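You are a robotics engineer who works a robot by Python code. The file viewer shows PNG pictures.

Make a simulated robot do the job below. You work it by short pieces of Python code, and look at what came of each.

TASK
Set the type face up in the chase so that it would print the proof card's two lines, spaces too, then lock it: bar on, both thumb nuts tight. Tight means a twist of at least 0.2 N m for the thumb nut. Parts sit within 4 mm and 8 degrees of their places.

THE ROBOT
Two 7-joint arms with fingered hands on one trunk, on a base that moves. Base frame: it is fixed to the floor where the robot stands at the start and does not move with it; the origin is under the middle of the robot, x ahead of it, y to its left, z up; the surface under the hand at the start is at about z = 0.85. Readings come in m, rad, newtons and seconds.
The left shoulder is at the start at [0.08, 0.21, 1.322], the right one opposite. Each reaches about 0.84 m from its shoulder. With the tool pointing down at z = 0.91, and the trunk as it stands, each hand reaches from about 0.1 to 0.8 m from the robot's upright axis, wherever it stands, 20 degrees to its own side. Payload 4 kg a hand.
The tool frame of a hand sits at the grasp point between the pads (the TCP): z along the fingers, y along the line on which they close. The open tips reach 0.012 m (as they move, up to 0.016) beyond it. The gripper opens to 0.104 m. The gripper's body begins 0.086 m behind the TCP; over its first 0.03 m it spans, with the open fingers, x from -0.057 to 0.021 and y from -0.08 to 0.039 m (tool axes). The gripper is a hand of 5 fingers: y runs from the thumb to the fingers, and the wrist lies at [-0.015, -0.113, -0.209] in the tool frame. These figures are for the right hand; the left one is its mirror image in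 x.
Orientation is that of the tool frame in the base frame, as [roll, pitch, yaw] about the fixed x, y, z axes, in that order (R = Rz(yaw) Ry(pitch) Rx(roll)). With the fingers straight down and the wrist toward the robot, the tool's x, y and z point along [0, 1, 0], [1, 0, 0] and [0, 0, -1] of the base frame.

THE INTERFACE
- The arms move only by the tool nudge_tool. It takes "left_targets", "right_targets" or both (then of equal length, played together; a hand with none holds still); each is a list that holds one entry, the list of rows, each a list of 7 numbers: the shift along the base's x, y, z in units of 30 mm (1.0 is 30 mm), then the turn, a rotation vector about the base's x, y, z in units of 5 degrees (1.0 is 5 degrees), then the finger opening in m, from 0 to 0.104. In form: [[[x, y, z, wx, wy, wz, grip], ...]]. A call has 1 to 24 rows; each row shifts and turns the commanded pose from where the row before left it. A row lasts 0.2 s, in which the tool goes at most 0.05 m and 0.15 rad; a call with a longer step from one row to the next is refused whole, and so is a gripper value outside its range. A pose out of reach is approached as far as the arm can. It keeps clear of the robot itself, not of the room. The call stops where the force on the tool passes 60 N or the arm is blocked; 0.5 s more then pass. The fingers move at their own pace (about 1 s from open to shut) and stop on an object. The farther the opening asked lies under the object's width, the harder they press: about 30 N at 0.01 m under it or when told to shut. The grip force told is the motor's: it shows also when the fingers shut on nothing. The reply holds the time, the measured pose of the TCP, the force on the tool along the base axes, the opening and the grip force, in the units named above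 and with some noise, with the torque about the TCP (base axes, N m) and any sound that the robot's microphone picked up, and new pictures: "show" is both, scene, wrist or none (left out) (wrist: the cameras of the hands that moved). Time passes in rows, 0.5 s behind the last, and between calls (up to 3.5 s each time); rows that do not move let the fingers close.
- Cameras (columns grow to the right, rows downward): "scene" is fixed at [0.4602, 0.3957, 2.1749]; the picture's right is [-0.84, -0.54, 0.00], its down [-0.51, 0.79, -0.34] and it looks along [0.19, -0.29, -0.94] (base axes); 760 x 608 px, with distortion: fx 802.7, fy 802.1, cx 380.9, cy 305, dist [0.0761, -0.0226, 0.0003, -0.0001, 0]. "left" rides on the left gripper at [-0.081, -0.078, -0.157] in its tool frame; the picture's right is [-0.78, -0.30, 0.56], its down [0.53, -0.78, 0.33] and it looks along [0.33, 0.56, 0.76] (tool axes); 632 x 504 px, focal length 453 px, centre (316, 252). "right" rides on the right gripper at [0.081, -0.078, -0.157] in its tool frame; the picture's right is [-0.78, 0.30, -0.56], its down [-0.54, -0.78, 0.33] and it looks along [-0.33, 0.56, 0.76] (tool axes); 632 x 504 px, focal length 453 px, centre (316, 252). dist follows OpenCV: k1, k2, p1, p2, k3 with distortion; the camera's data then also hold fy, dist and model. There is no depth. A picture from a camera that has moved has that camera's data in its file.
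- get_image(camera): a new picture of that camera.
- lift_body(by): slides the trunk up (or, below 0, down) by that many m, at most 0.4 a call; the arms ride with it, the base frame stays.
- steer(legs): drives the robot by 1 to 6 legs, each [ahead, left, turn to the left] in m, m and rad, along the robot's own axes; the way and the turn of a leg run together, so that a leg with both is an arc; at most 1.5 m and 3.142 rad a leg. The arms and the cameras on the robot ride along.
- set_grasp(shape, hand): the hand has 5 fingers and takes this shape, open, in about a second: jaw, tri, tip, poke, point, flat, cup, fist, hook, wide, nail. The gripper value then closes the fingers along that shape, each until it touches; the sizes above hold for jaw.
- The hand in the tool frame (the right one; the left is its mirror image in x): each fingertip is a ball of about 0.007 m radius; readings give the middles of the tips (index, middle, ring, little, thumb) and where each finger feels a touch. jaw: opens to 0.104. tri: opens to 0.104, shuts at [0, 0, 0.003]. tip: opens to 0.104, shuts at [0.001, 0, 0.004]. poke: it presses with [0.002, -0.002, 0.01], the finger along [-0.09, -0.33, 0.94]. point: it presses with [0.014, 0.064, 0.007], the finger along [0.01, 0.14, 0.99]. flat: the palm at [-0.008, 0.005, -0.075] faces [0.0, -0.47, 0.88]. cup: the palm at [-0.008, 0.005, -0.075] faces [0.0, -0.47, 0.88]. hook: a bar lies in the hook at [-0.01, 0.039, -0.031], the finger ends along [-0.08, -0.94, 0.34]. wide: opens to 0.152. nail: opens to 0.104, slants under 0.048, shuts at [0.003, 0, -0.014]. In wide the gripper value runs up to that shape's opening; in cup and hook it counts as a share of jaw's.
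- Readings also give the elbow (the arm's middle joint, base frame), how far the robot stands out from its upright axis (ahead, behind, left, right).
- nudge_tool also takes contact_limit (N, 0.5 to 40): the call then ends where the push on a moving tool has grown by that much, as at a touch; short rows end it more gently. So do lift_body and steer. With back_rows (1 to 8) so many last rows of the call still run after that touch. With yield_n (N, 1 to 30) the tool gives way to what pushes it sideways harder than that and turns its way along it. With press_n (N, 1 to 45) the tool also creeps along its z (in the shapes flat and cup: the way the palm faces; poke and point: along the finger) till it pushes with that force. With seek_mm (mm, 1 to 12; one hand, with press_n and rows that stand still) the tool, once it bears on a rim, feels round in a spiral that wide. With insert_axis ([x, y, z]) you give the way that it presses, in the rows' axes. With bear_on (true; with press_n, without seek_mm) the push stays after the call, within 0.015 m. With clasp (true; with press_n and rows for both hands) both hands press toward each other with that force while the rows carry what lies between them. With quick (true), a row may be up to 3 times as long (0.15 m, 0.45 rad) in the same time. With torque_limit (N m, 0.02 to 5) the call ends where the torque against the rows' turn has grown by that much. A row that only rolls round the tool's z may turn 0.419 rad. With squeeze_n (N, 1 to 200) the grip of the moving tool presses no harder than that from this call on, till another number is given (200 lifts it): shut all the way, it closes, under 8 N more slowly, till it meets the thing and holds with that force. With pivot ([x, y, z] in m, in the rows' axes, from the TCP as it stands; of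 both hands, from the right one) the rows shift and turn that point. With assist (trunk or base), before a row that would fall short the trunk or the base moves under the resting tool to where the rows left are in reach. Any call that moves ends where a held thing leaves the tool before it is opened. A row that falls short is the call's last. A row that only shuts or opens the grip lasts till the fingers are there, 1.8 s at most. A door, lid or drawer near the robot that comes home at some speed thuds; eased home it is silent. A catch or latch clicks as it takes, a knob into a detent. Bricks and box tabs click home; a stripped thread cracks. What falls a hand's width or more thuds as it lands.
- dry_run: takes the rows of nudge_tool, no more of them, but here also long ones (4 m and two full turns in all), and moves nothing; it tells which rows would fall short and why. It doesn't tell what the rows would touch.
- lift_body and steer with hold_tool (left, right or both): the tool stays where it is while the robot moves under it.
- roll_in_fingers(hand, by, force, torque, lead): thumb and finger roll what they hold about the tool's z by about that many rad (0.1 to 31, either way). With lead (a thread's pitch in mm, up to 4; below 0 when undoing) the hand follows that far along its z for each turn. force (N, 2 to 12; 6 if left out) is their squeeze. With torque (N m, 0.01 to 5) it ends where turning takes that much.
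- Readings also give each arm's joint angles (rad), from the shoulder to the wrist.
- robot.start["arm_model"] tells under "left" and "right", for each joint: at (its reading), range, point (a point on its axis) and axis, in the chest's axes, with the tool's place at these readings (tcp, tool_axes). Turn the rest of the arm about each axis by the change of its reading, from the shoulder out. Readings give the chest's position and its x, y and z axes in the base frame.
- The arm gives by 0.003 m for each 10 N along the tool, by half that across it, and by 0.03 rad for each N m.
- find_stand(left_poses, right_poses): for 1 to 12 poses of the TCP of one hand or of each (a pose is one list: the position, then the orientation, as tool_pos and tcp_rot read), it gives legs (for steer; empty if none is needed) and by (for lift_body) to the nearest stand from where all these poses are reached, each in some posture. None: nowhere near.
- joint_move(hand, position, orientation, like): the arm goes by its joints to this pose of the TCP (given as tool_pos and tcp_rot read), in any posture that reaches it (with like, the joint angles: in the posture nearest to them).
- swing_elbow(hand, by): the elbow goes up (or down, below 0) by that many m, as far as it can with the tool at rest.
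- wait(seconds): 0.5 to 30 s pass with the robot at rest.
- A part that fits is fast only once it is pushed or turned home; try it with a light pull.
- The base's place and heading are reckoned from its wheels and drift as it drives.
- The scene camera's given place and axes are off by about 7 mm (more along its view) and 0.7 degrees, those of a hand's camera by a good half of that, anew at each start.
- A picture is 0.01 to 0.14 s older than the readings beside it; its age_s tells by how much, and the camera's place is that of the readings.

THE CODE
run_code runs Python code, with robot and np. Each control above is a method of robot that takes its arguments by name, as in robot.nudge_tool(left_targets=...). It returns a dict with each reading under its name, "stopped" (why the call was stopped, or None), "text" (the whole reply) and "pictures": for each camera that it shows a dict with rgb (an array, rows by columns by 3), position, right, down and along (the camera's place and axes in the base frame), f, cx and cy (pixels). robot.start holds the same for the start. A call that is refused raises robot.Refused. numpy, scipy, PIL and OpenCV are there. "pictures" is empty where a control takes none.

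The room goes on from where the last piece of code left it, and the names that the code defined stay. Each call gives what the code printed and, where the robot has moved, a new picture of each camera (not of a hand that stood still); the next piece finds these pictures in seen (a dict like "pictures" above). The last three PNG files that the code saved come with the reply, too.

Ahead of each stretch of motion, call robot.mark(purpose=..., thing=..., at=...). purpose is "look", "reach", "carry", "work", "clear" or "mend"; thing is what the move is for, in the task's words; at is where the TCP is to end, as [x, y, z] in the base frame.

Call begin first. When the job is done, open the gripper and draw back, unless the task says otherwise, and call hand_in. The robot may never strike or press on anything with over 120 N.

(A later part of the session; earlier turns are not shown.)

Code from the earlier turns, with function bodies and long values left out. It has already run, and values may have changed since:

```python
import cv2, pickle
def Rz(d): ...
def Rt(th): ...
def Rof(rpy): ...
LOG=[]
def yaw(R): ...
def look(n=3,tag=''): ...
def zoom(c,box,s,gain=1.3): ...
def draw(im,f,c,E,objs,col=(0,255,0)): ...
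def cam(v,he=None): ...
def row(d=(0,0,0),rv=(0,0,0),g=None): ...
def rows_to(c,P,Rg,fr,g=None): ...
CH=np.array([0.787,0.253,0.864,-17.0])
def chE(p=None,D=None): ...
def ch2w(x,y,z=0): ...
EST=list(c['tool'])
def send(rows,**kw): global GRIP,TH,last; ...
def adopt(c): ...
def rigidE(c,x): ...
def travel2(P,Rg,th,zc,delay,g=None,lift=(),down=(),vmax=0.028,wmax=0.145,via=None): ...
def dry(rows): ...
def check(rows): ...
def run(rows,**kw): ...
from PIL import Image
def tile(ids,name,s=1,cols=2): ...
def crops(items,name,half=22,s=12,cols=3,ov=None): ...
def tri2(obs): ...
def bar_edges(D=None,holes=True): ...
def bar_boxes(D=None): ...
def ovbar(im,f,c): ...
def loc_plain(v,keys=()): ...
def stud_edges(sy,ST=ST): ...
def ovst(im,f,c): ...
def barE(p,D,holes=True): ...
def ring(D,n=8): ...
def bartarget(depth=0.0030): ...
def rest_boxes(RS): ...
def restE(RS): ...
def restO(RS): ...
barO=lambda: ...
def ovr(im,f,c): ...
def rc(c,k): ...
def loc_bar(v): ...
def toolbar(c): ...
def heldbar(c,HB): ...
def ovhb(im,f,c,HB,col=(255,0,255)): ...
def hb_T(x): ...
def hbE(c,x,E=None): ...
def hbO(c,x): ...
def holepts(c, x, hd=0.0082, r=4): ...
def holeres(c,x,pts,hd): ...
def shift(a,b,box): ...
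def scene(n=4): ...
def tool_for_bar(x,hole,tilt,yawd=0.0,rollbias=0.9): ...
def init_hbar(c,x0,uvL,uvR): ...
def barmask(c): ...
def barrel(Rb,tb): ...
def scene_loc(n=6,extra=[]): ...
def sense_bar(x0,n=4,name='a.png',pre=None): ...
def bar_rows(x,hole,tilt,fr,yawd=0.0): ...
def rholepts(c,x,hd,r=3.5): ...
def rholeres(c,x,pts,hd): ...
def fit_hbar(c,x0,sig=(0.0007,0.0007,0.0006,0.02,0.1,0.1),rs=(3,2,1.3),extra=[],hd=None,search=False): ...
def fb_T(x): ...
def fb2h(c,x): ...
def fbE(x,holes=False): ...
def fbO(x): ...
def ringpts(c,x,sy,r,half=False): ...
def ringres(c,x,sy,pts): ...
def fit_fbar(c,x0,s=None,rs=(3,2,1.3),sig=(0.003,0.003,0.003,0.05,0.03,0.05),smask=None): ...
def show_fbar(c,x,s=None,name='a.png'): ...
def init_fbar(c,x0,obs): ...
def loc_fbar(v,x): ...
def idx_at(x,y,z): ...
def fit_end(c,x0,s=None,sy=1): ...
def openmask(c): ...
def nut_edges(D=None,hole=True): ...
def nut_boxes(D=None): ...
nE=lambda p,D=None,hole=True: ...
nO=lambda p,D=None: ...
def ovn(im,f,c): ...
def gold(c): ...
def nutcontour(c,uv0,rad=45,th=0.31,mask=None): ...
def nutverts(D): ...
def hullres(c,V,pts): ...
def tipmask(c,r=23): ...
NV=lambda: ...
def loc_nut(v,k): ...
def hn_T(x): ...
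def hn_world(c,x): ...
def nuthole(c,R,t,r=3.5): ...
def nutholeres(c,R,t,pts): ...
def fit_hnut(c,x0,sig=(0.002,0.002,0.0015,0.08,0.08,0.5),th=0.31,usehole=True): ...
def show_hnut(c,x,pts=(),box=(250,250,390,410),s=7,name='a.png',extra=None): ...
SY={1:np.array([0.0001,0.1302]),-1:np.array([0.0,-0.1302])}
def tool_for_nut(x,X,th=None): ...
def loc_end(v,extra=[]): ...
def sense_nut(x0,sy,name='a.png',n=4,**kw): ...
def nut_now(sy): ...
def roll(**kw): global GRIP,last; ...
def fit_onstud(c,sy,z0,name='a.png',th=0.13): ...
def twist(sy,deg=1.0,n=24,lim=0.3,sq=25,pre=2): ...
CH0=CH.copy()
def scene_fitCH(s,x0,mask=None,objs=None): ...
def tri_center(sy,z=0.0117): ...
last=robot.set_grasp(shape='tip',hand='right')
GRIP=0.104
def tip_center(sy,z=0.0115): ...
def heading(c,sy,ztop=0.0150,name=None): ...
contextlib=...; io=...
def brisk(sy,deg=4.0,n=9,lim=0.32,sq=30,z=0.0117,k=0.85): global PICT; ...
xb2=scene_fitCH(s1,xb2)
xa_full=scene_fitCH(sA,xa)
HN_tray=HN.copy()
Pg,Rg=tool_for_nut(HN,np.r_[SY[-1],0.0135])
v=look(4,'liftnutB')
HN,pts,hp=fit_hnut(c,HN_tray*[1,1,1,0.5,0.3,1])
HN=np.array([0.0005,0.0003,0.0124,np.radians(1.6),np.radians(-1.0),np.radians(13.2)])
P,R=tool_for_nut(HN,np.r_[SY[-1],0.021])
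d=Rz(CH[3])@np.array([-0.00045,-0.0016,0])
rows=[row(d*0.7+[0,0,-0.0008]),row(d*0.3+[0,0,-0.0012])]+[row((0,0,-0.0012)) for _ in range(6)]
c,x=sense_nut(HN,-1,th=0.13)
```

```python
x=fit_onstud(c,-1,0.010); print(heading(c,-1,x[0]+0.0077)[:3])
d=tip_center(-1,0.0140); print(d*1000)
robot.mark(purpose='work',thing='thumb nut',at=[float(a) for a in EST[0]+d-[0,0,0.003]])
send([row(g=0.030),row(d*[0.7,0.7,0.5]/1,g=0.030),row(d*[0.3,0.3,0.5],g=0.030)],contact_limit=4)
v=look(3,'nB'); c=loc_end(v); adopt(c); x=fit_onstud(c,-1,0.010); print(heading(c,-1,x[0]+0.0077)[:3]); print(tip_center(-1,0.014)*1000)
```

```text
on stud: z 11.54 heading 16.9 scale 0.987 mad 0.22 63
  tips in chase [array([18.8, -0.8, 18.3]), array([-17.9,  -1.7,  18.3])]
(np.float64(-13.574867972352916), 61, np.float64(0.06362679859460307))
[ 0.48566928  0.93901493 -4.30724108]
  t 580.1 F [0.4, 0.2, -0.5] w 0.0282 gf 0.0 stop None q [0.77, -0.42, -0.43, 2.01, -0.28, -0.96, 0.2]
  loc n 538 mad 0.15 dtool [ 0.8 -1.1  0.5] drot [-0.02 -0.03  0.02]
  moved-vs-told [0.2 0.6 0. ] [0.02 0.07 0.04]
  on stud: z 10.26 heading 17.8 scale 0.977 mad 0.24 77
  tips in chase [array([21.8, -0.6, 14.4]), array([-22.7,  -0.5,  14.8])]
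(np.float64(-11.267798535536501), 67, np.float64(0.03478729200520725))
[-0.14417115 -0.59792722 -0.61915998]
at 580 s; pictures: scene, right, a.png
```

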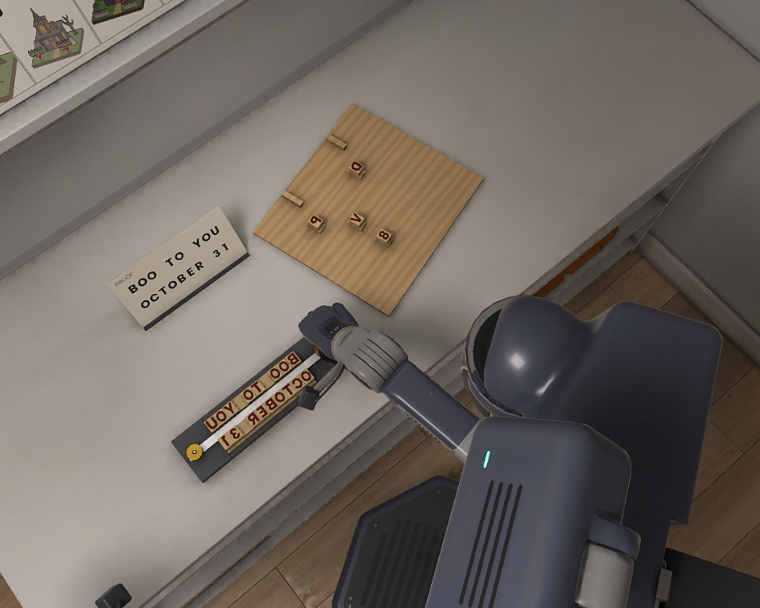

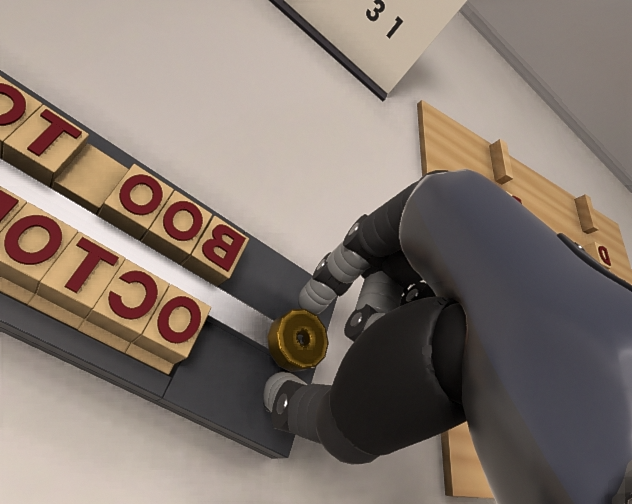

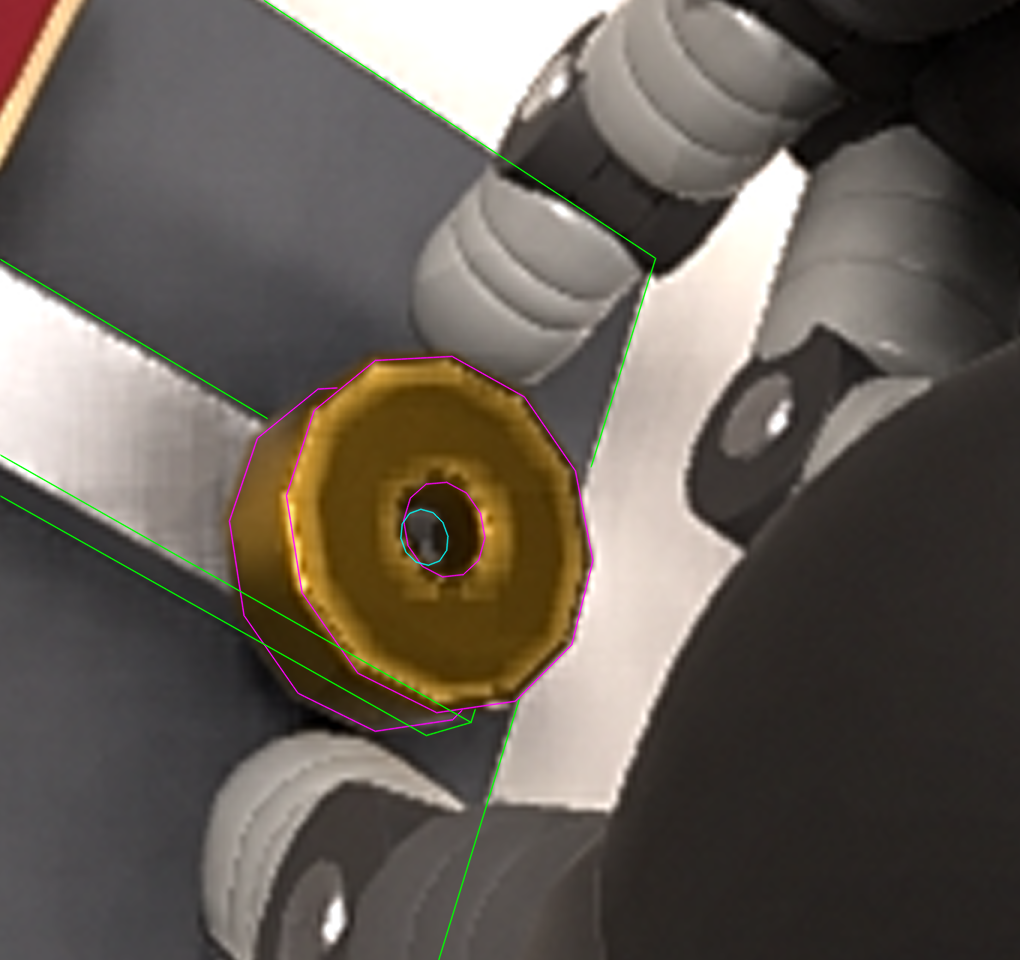

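```python
roll(by=6.28,force=6,lead=1.25)
v=look(4,'nB'); c=loc_end(v); adopt(c); x=fit_onstud(c,-1,0.009); print(heading(c,-1,x[0]+0.0077)[:3]); print(tip_center(-1,0.013)*1000)
```

```text
t 602.6 F [-0.4, 0.5, 0.5] w 0.0243 gf 0.0 stop None q [0.77, -0.42, -0.42, 2.01, -0.28, -0.96, 0.19]
  > right_mean force: [1.37, -0.3, 0.26]
  > fingers rolled: 6.248
  > strokes: 10
  took 22.5 tips [0.0068, 0.022, 0.0058] [-0.0079, -0.0207, 0.0031] None M [0.0, -0.04, -0.01] yaw -16.9
  loc n 542 mad 0.14 dtool [ 0.1 -0.1 -0.5] drot [-0.02 -0.01  0.04]
  moved-vs-told [ 0.5  1.8 -0.8] [-0.01 -0.    0.03]
  on stud: z 9.07 heading 4.9 scale 0.98 mad 0.22 88
  tips in chase [array([21.4,  6.2, 11.6]), array([-21.4,  -8.5,  13.2])]
(np.float64(5.748236057213578), 82, np.float64(0.06591931166324372))
[ 0.61720446 -0.18980627  0.61112818]
at 603 s; pictures: scene, a.png
```

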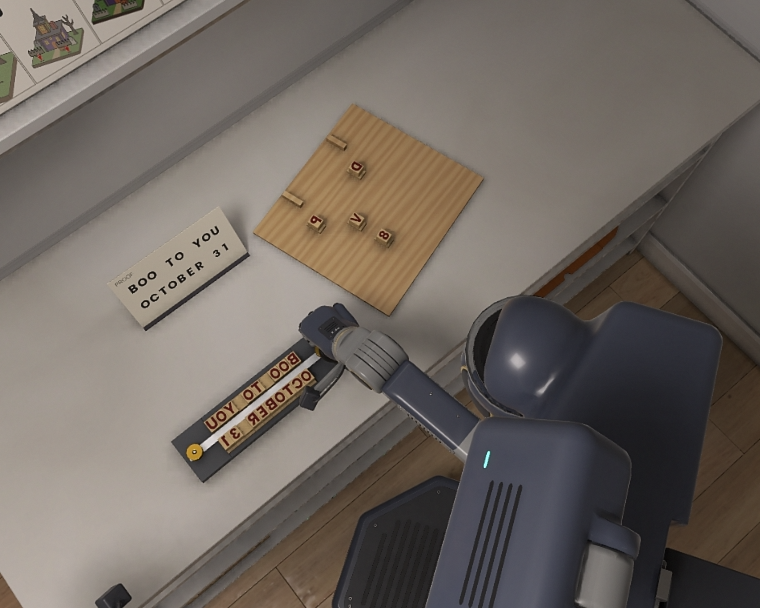

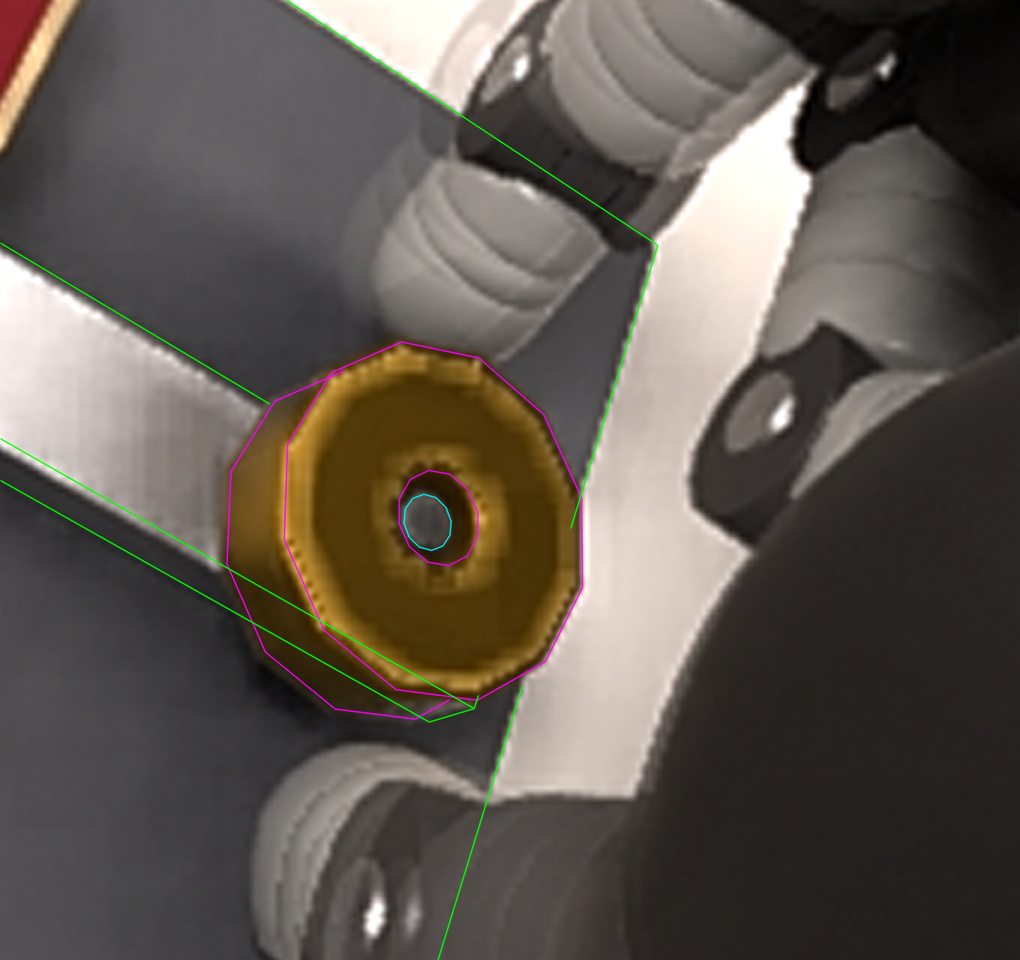

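```python
roll(by=12.0,force=7,lead=1.25)
v=look(4,'nB'); c=loc_end(v); adopt(c); x=fit_onstud(c,-1,0.0075); print(heading(c,-1,x[0]+0.0077)[:3]); print(tip_center(-1,0.0117)*1000)
```

```text
t 627.1 F [-0.1, 0.3, 1.0] w 0.0308 gf 0.0 stop it turns too hard, or the strokes slip, at about 0.10 N m q [0.77, -0.42, -0.42, 2.01, -0.28, -0.96, 0.2]
  > right_mean force: [0.08, 0.06, -0.01]
  > fingers rolled: 7.435
  > strokes: 11
  > stopped: it turns too hard, or the strokes slip, at about 0.10 N m
  took 24.5 tips [0.0, 0.0231, 0.0039] [-0.0008, -0.0205, 0.0031] None M [0.01, 0.01, 0.04] yaw -16.9
  loc n 550 mad 0.13 dtool [ 0.2 -0.3 -0.2] drot [-0.02  0.02  0.05]
  moved-vs-told [0.1 0.6 0.1] [0.03 0.13 0.01]
  on stud: z 7.79 heading 21.4 scale 0.982 mad 0.25 75
  tips in chase [array([22.4, -0.4, 12.5]), array([-21.2,  -1.2,  12.4])]
(np.float64(-8.366676690045212), 68, np.float64(0.06715802997009046))
[ 0.5934402  -0.34723492 -0.73278847]
at 627 s; pictures: scene, right, a.png
```

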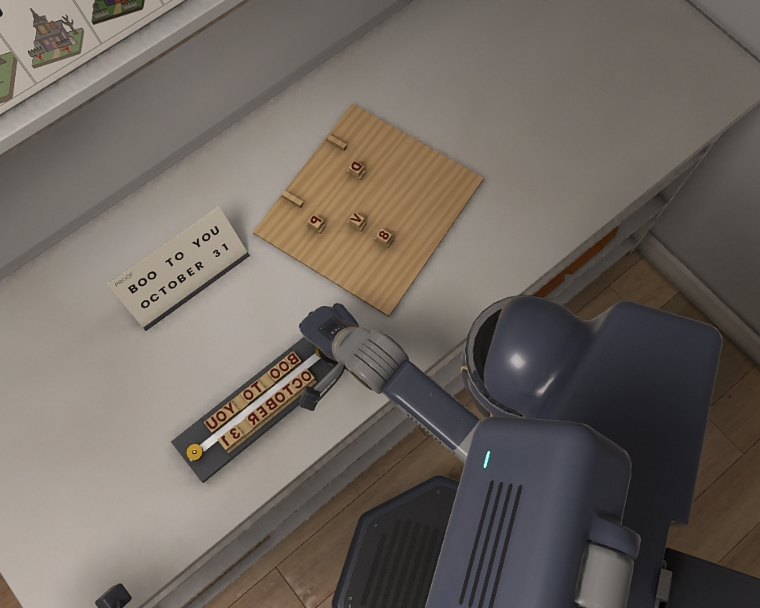

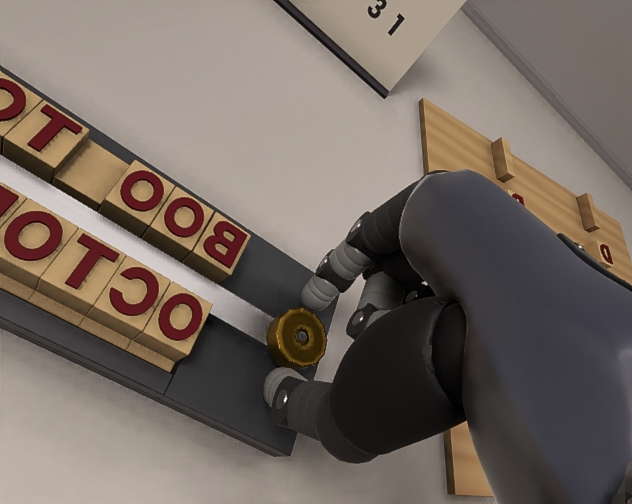

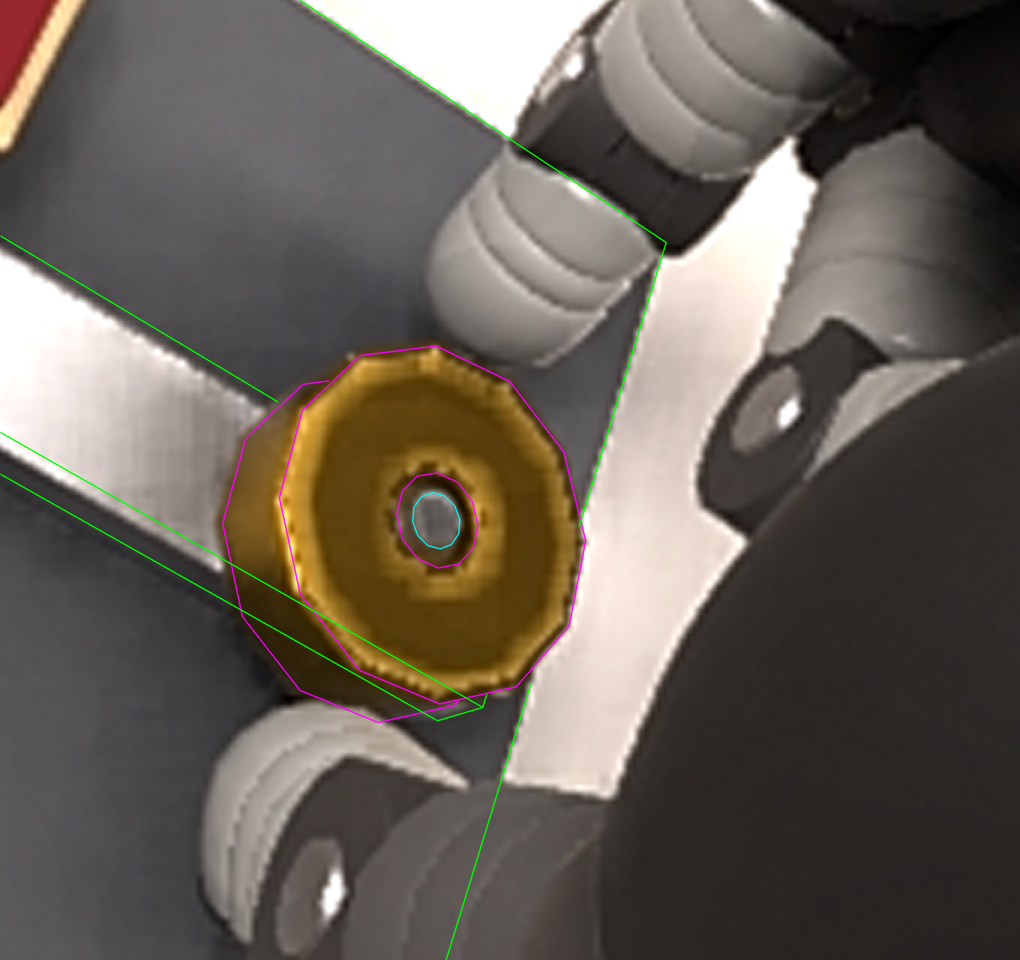

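```python
def brisk2(sy,deg=3.0,n=9,T=0.28,sq=30,z=0.0117,k=0.85):
    d=tip_center(sy,z)*k
    send([row(d,g=0.026),row(g=0.0),row(g=0.0)],squeeze_n=sq); M0=last['right_moment'][2]; print('  M0',last['right_moment'],last['right_fingertips'][0],last['right_fingertips'][4])
    y0=yaw(Rof(last['right_tcp_rot'])); lim=float(np.clip(T-0.7*M0,0.2,0.32))
    send([row(rv=(0,0,-np.radians(deg)),g=0.0) for _ in range(n)],torque_limit=lim)
    print('  lim',lim,'turned',round(yaw(Rof(last['right_tcp_rot']))-y0,1),'M',last['right_moment'],'tips',last['right_fingertips'][0],last['right_fingertips'][4],last.get('right_touch'))
    global TXT; TXT=last['text']
    send([row(g=0.036)])
brisk2(-1)
v=look(4,'nB'); c=loc_end(v); adopt(c); x=fit_onstud(c,-1,0.0075); print(heading(c,-1,x[0]+0.0077)[:3]); print(tip_center(-1,0.0117)*1000)
```

```text
t 628.6 F [-0.1, -0.3, 1.0] w 0.0221 gf 29.7 stop None q [0.77, -0.42, -0.42, 2.0, -0.28, -0.95, 0.19]
  > right_mean force: [-0.07, 0.34, 0.2]
  M0 [-0.02, 0.0, 0.04] [0.0013, 0.0157, 0.003] [-0.0014, -0.0156, 0.0017]
  t 630.8 F [-0.7, 0.0, 0.1] w 0.0216 gf 30.2 stop None q [0.96, -0.39, -0.77, 1.92, -0.75, -1.16, 0.86]
  lim 0.252 turned -26.7 M [0.02, -0.01, 0.14] tips [0.0013, 0.0157, 0.003] [-0.0008, -0.0161, 0.0015] [[0.0009, 0.0129, 0.0029], None, None, None, [0.0004, -0.0121, 0.0018]]
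  t 632.1 F [0.8, -0.4, 0.1] w 0.0366 gf 0.0 stop None q [0.96, -0.39, -0.77, 1.92, -0.75, -1.17, 0.86]
  > right_mean force: [0.04, 0.12, -0.55]
  loc n 600 mad 0.25 dtool [ 0.7 -0.4 -0.8] drot [ 0.01  0.05 -0.  ]
  moved-vs-told [ 0.4 -0.6  0.2] [-0.09  0.27  0.12]
  on stud: z 7.39 heading 25.8 scale 0.98 mad 0.23 96
  tips in chase [array([ 22.7, -12.6,  12. ]), array([-24.2,  11.4,  12.9])]
(np.float64(-3.9842636579740613), 90, np.float64(0.050775539551229265))
[-0.47284888  0.70165772 -0.77515945]
at 632 s; pictures: scene, right, a.png
```

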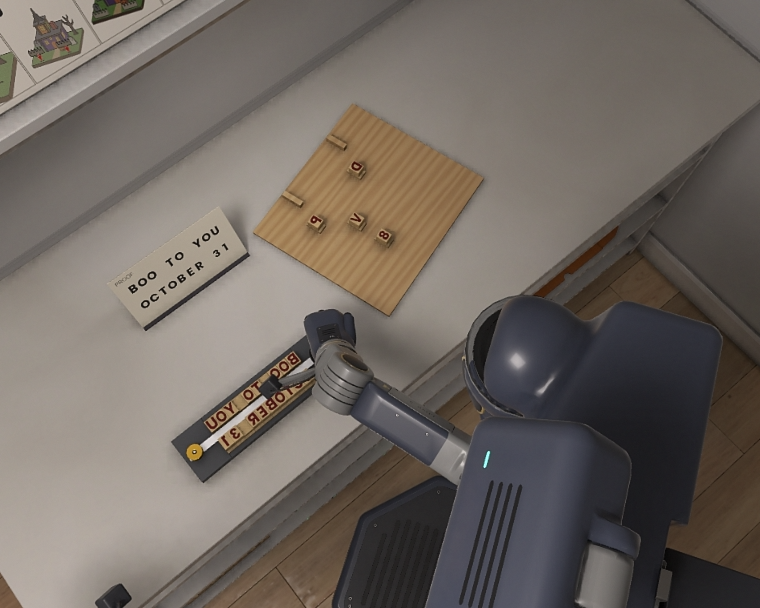

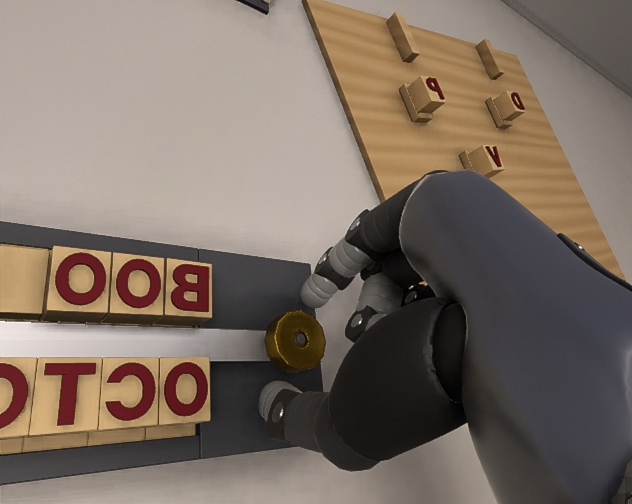

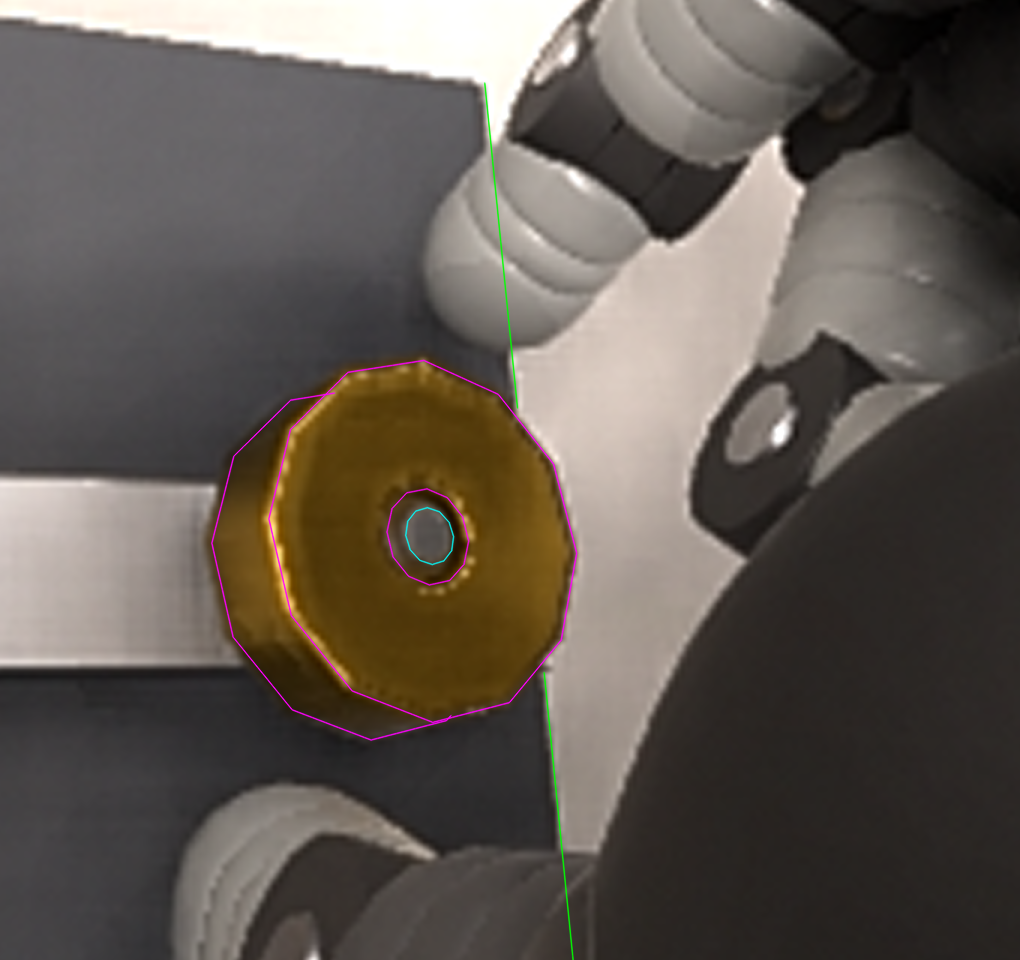

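```python
def swing(sy,rel,z=0.0118):
    R=Rt(CH[3]+rel); P=ch2w(*SY[sy],z)-R@np.array([0.0003,0,0.0033])
    rows=rows_to({'tool':EST},P,R,[(0.08,0.3),(0.17,0.3),(0.19,0.2),(0.19,0.2),(0.19,0),(0.18,0)],g=0.036) if False else None
    n=max(3,int(np.ceil(abs(CH[3]+rel-yaw(EST[1]))/7.5))+1); w=np.ones(n); w[0]=w[-1]=0.5; w/=w.sum()
    rows=rows_to({'tool':EST},P,R,[(a,a) for a in w],g=GRIP); check(rows); send(rows)
    v=look(3,'nB'); c=loc_end(v); adopt(c); x=fit_onstud(c,sy,0.0075); print('  heading',heading(c,sy,x[0]+0.0077)[:3],tip_center(sy,0.0117)*1000); return c
c=swing(-1,12)
brisk2(-1,deg=3.0,n=13,T=0.29)
v=look(4,'nB'); c=loc_end(v); adopt(c); x=fit_onstud(c,-1,0.0075); print(heading(c,-1,x[0]+0.0077)[:3]); print(tip_center(-1,0.0117)*1000)
```

```text
t 634.0 F [0.6, -1.1, 0.6] w 0.0375 gf 0.0 stop None q [0.71, -0.39, -0.3, 2.0, -0.04, -0.98, -0.13]
  loc n 560 mad 0.16 dtool [ 0.4 -0.2 -0.4] drot [ 0.03  0.01 -0.02]
  moved-vs-told [ 0.2  0.1 -0.4] [-0.08 -0.36  0.19]
  on stud: z 7.93 heading 25.5 scale 0.983 mad 0.18 96
  tips in chase [array([24.8,  5. , 10.9]), array([-24.6,  -5.4,  11.2])]
  heading (np.float64(-5.3235929069012045), 78, np.float64(0.03663807955464726)) [-0.26357618 -0.43649027  0.63410244]
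  t 635.7 F [1.1, 6.0, -0.2] w 0.0211 gf 30.6 stop None q [0.71, -0.39, -0.3, 2.0, -0.04, -0.98, -0.12]
  > right_mean force: [1.05, 4.16, 0.23]
  M0 [0.04, -0.04, 0.02] [0.0013, 0.0164, 0.0036] [0.0029, -0.0141, 0.0014]
  t 639.5 F [7.0, 7.1, -0.6] w 0.0188 gf 30.0 stop None q [0.93, -0.37, -0.77, 1.92, -0.73, -1.2, 0.87]
  lim 0.27599999999999997 turned -38.8 M [0.03, -0.07, 0.13] tips [0.0016, 0.0137, 0.0036] [0.0015, -0.0143, 0.0026] [[-0.0003, 0.0115, 0.0029], None, None, None, [-0.0002, -0.0098, 0.0021]]
  t 642.0 F [0.5, -0.2, -1.0] w 0.0375 gf 0.1 stop None q [0.93, -0.35, -0.78, 1.92, -0.72, -1.21, 0.87]
  > right_mean force: [1.61, -0.43, 0.45]
  loc n 390 mad 0.22 dtool [ 4.2 -3.3  1.5] drot [-0.02 -0.02  0.06]
  moved-vs-told [ 7.6 -1.3  3.1] [ 0.18 -0.32  0.53]
  on stud: z 17.55 heading 5.2 scale 0.981 mad 1.27 85
  tips in chase [array([ 29.9, -10.6,  14.4]), array([-16.5,  12. ,  14.8])]
(np.float64(6.53898854008542), 42, np.float64(0.09458404496831818))
[-7.97564968  1.42848768 -2.90140456]
at 642 s; pictures: scene, right, a.png
```

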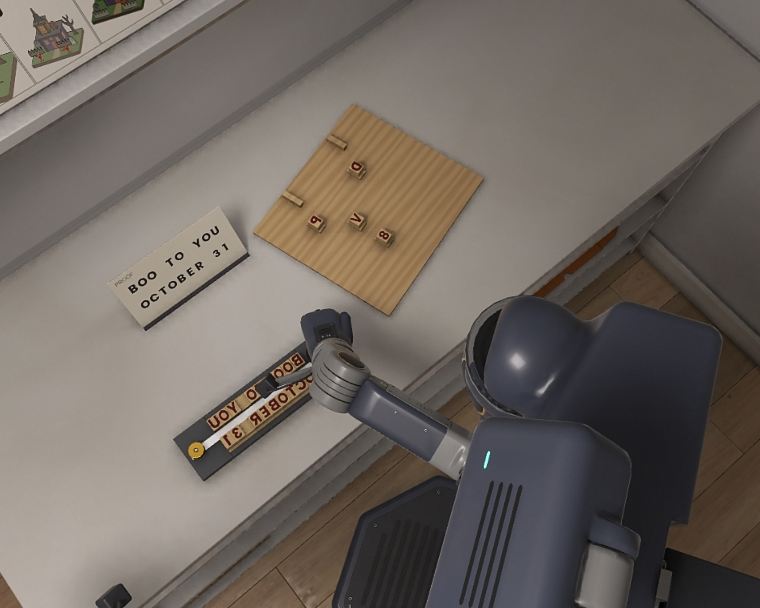

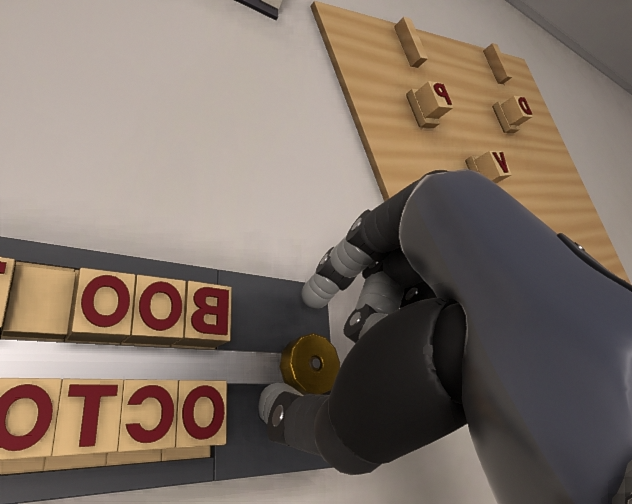

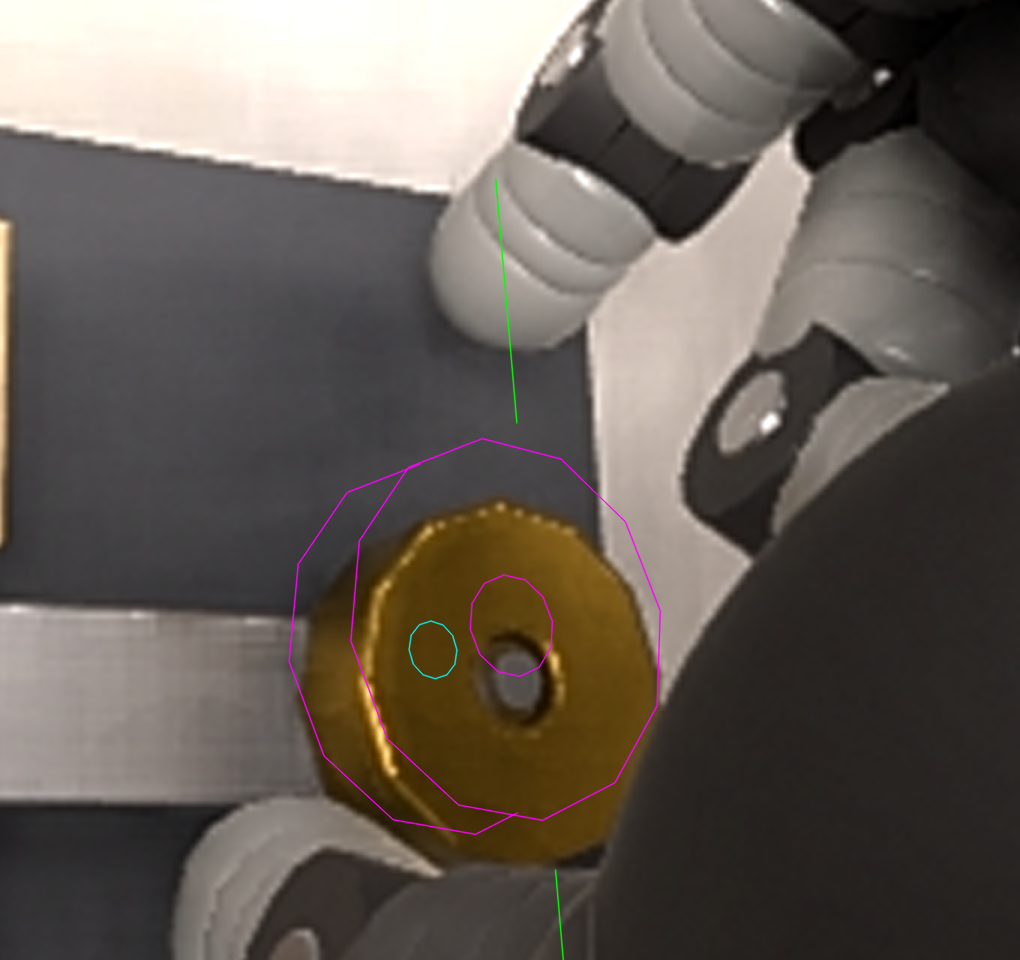

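```python
def relocCH(x0=None,mask=None):
    global xb2
    s=scene(8); best=None
    with contextlib.redirect_stdout(io.StringIO()):
        cands=[scene_fitCH(s,xb2+np.array(o),mask) for o in([0,0,0],[-0.002,-0.003,0],[0.001,0.003,0],[-0.002,-0.003,-1],[-0.002,-0.003,1])]
    for q in cands: print('   ',((q-xa_full)*[1000,1000,1]).round(2))
    return s,cands
m2=np.zeros((608,760),np.uint8); cv2.fillPoly(m2,[np.array([[298,300],[360,300],[400,380],[480,440],[440,480],[330,420],[305,395],[255,398],[255,375],[298,355]])],1)
s2,cands=relocCH(mask=m2)
im,f=zoom(s2,(160,310,380,490),5,1.3); q=cands[1]; draw(im,f,s2,chE(np.array([CH0[0]+q[0],CH0[1]+q[1],CH0[2],CH0[3]+q[2]])),[]); Image.fromarray(im).save('b.png')
```

```text
[-7.11 -4.06 -1.04]
    [-7.1  -4.06 -1.04]
    [ 49.8  175.12  -1.07]
    [-7.1  -4.06 -1.04]
    [-7.11 -4.06 -1.04]
at 642 s; pictures: b.png
```

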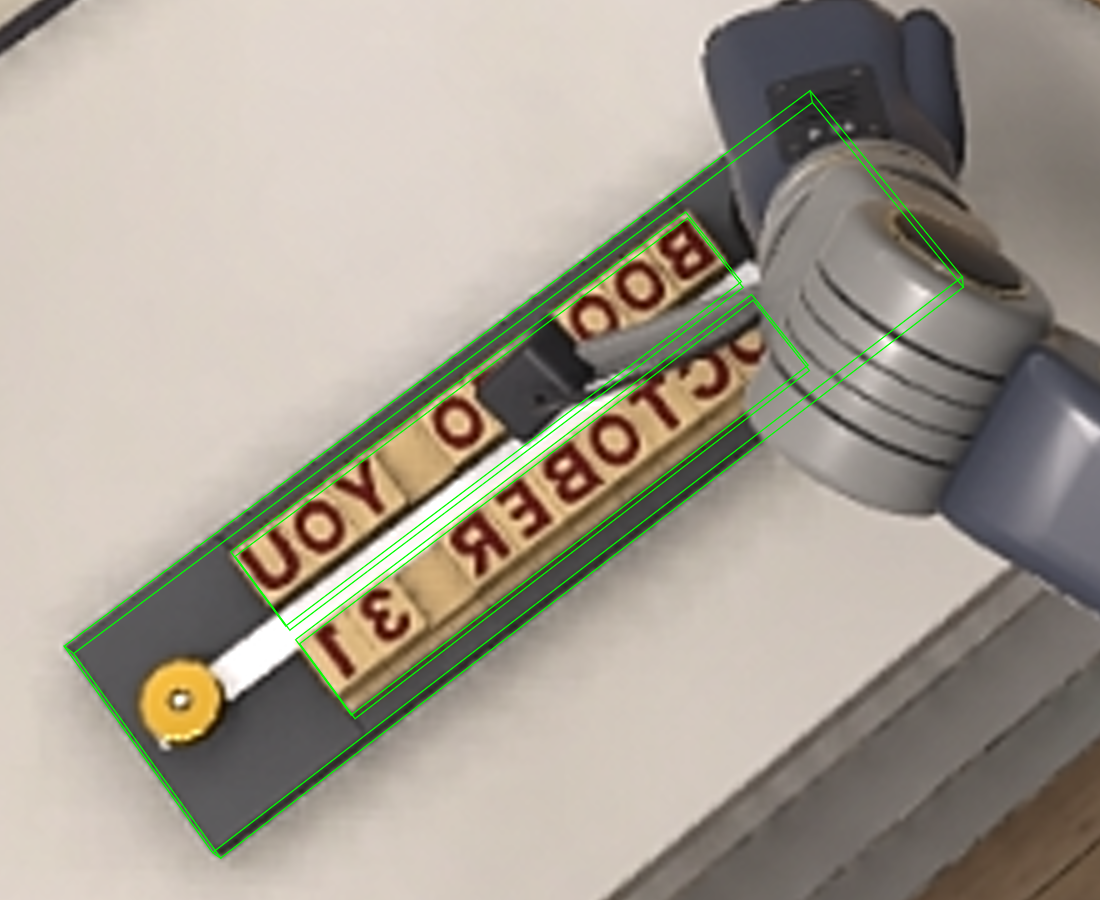

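```python
CH2=CH.copy(); xb2=cands[0]; dx3=xb2-xa_full; CH[:]=CH0+[dx3[0],dx3[1],0,dx3[2]]
v=look(6,'nB'); c=loc_end(v); adopt(c); x=fit_onstud(c,-1,0.0075); print(heading(c,-1,x[0]+0.0077)[:3]); print(tip_center(-1,0.0117)*1000)
for rows_,kw,t in LOG[-5:]:
    print(kw,[l for l in t.split('\n') if l.startswith(('t:','right_tool','right_tcp','right_wrist','right_moment','right_touch','chest'))])
im,f=zoom(c,(265,315,365,410),10,1.0); Image.fromarray((np.clip((im/255.)**0.6*1.15,0,1)*255).astype(np.uint8)).save('b.png')
```

```text
loc n 631 mad 0.24 dtool [0.2 1.  0.4] drot [ 0.03  0.07 -0.  ]
  moved-vs-told [-4.   4.2 -1.2] [ 0.05  0.09 -0.06]
  on stud: z 7.25 heading 0.2 scale 0.989 mad 0.4 82
  tips in chase [array([32.3, -3.2, 13.2]), array([-14.7,  18.1,  13.7])]
(np.float64(2.615588116189354), 106, np.float64(0.08692086228509144))
[-12.06358294  -4.04574734  -1.74297313]
{} ['t: 632.1', 'right_tool_pos: [0.7414, 0.1211, 0.8826]', 'right_tcp_rot: [3.123, -0.005, 0.808]', 'right_wrist_force: [0.8, -0.4, 0.1]', 'right_moment: [0.0, 0.02, -0.01]', 'chest position: [0.3242, 0.305, 1.3231]', 'chest axes: [[0.9683, 0.2498, -0.0017], [-0.2498, 0.9683, -0.0003], [0.0016, 0.0007, 1.0]]']
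{} ['t: 634.0', 'right_tool_pos: [0.7417, 0.1216, 0.8815]', 'right_tcp_rot: [3.135, 0.002, 1.49]', 'right_wrist_force: [0.6, -1.1, 0.6]', 'right_moment: [0.02, 0.0, -0.02]', 'chest position: [0.3242, 0.3049, 1.3231]', 'chest axes: [[0.9683, 0.2498, -0.0017], [-0.2498, 0.9683, -0.0002], [0.0016, 0.0006, 1.0]]']
{'squeeze_n': 30} ['t: 635.7', 'right_tool_pos: [0.7428, 0.1248, 0.8818]', 'right_tcp_rot: [3.135, -0.003, 1.491]', 'right_wrist_force: [1.1, 6.0, -0.2]', 'right_moment: [0.04, -0.04, 0.02]', 'right_touch: [[-0.0004, 0.0123, 0.0027], -, -, -, [0.0013, -0.0098, 0.002]]', 'chest position: [0.3248, 0.3062, 1.3227]', 'chest axes: [[0.9682, 0.2501, -0.0021], [-0.2501, 0.9682, -0.0009], [0.0018, 0.0014, 1.0]]']
{'torque_limit': 0.27599999999999997} ['t: 639.5', 'right_tool_pos: [0.7445, 0.1261, 0.8814]', 'right_tcp_rot: [3.136, -0.006, 0.813]', 'right_wrist_force: [7.0, 7.1, -0.6]', 'right_moment: [0.03, -0.07, 0.13]', 'right_touch: [[-0.0003, 0.0115, 0.0029], -, -, -, [-0.0002, -0.0098, 0.0021]]', 'chest position: [0.3255, 0.3065, 1.3206]', 'chest axes: [[0.9683, 0.2498, -0.0034], [-0.2498, 0.9683, -0.0009], [0.0031, 0.0017, 1.0]]']
{} ['t: 642.0', 'right_tool_pos: [0.746, 0.1235, 0.8836]', 'right_tcp_rot: [3.131, -0.005, 0.816]', 'right_wrist_force: [0.5, -0.2, -1.0]', 'right_moment: [-0.01, 0.0, 0.04]', 'chest position: [0.3236, 0.3052, 1.3211]', 'chest axes: [[0.9683, 0.2497, -0.0017], [-0.2497, 0.9683, -0.0002], [0.0016, 0.0006, 1.0]]']
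at 642 s; pictures: a.png, b.png
```

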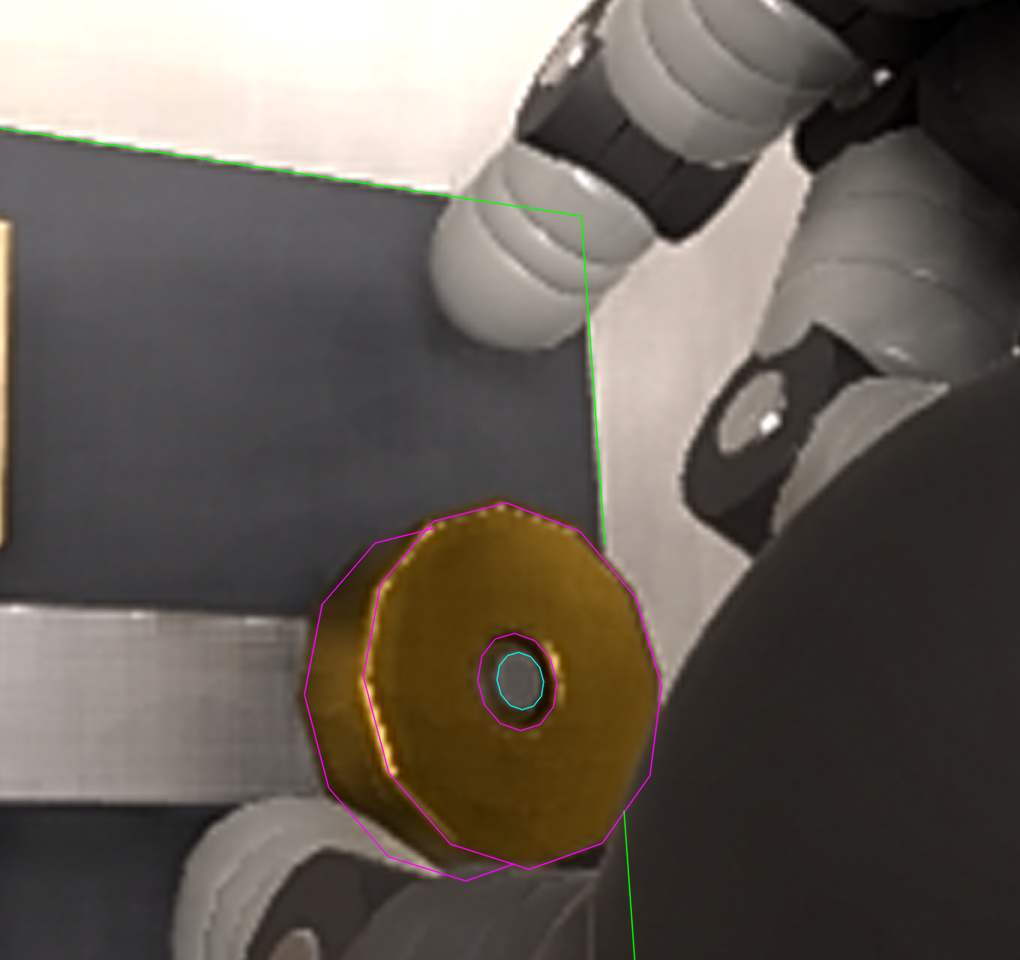

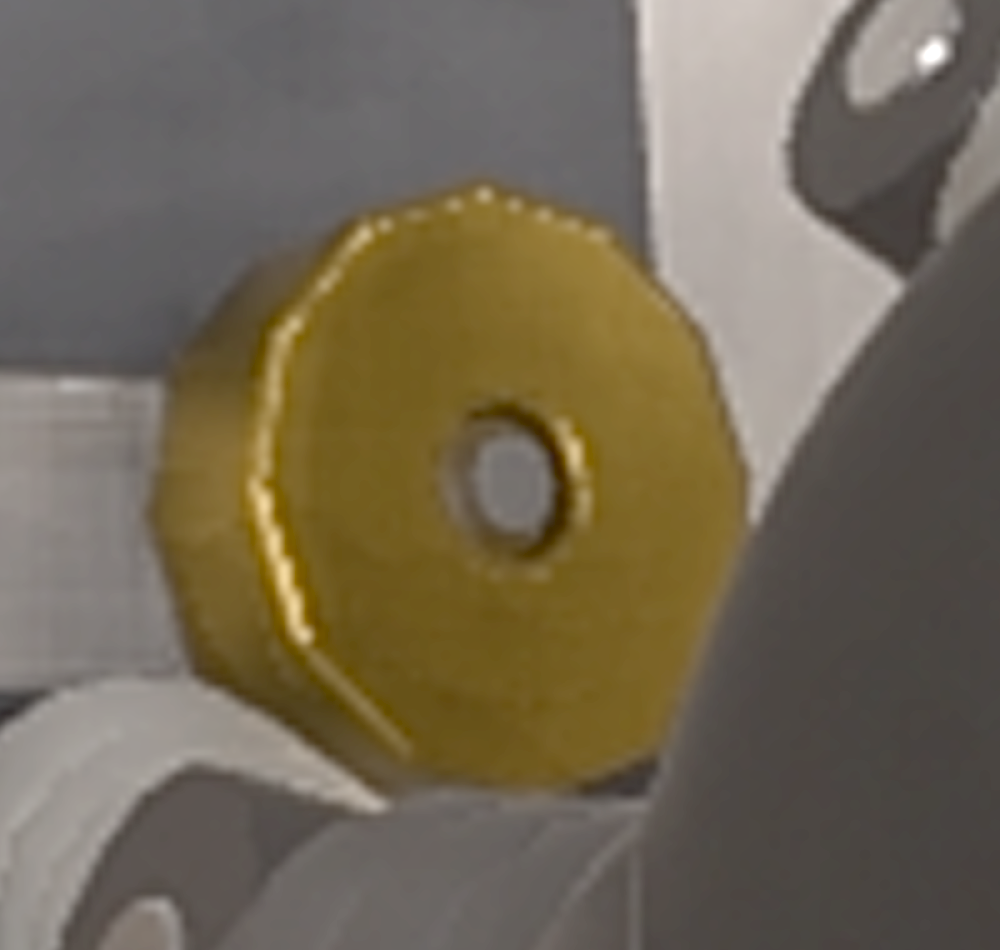

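```python
robot.mark(purpose='work',thing='thumb nut',at=[float(a) for a in ch2w(*SY[-1],0.0155)])
R=Rt(CH[3]+5); P=ch2w(*SY[-1],0.0122)-R@np.array([0.0003,0,0.0033])
rows=rows_to({'tool':EST},P,R,[(0.12,0.1),(0.22,0.2),(0.22,0.2),(0.22,0.2),(0.14,0.2),(0.08,0.1)],g=GRIP); check(rows); send(rows)
v=look(4,'nB'); c=loc_end(v); adopt(c); x=fit_onstud(c,-1,0.0075); print(heading(c,-1,x[0]+0.0077)[:3]); print(tip_center(-1,0.0122)*1000)
```

```text
t 643.7 F [0.6, -0.1, -0.2] w 0.037 gf 0.1 stop None q [0.74, -0.44, -0.36, 2.03, -0.22, -0.97, 0.1]
  (estimate reset) [-4.4 -4.2 -1.8]
  loc n 547 mad 0.13 dtool [0.5 0.3 0.8] drot [ 0.01  0.03 -0.03]
  moved-vs-told [0.7 1.3 0. ] [-0.04  0.1   0.14]
  on stud: z 7.73 heading 0.8 scale 0.983 mad 0.17 82
  tips in chase [array([22.1, -2.4,  9.5]), array([-28.3,  -6.4,  10.6])]
(np.float64(1.2356972337160528), 59, np.float64(0.05323891750112608))
[3.60204349 2.58634334 2.11562565]
at 644 s; pictures: scene, right, a.png
```

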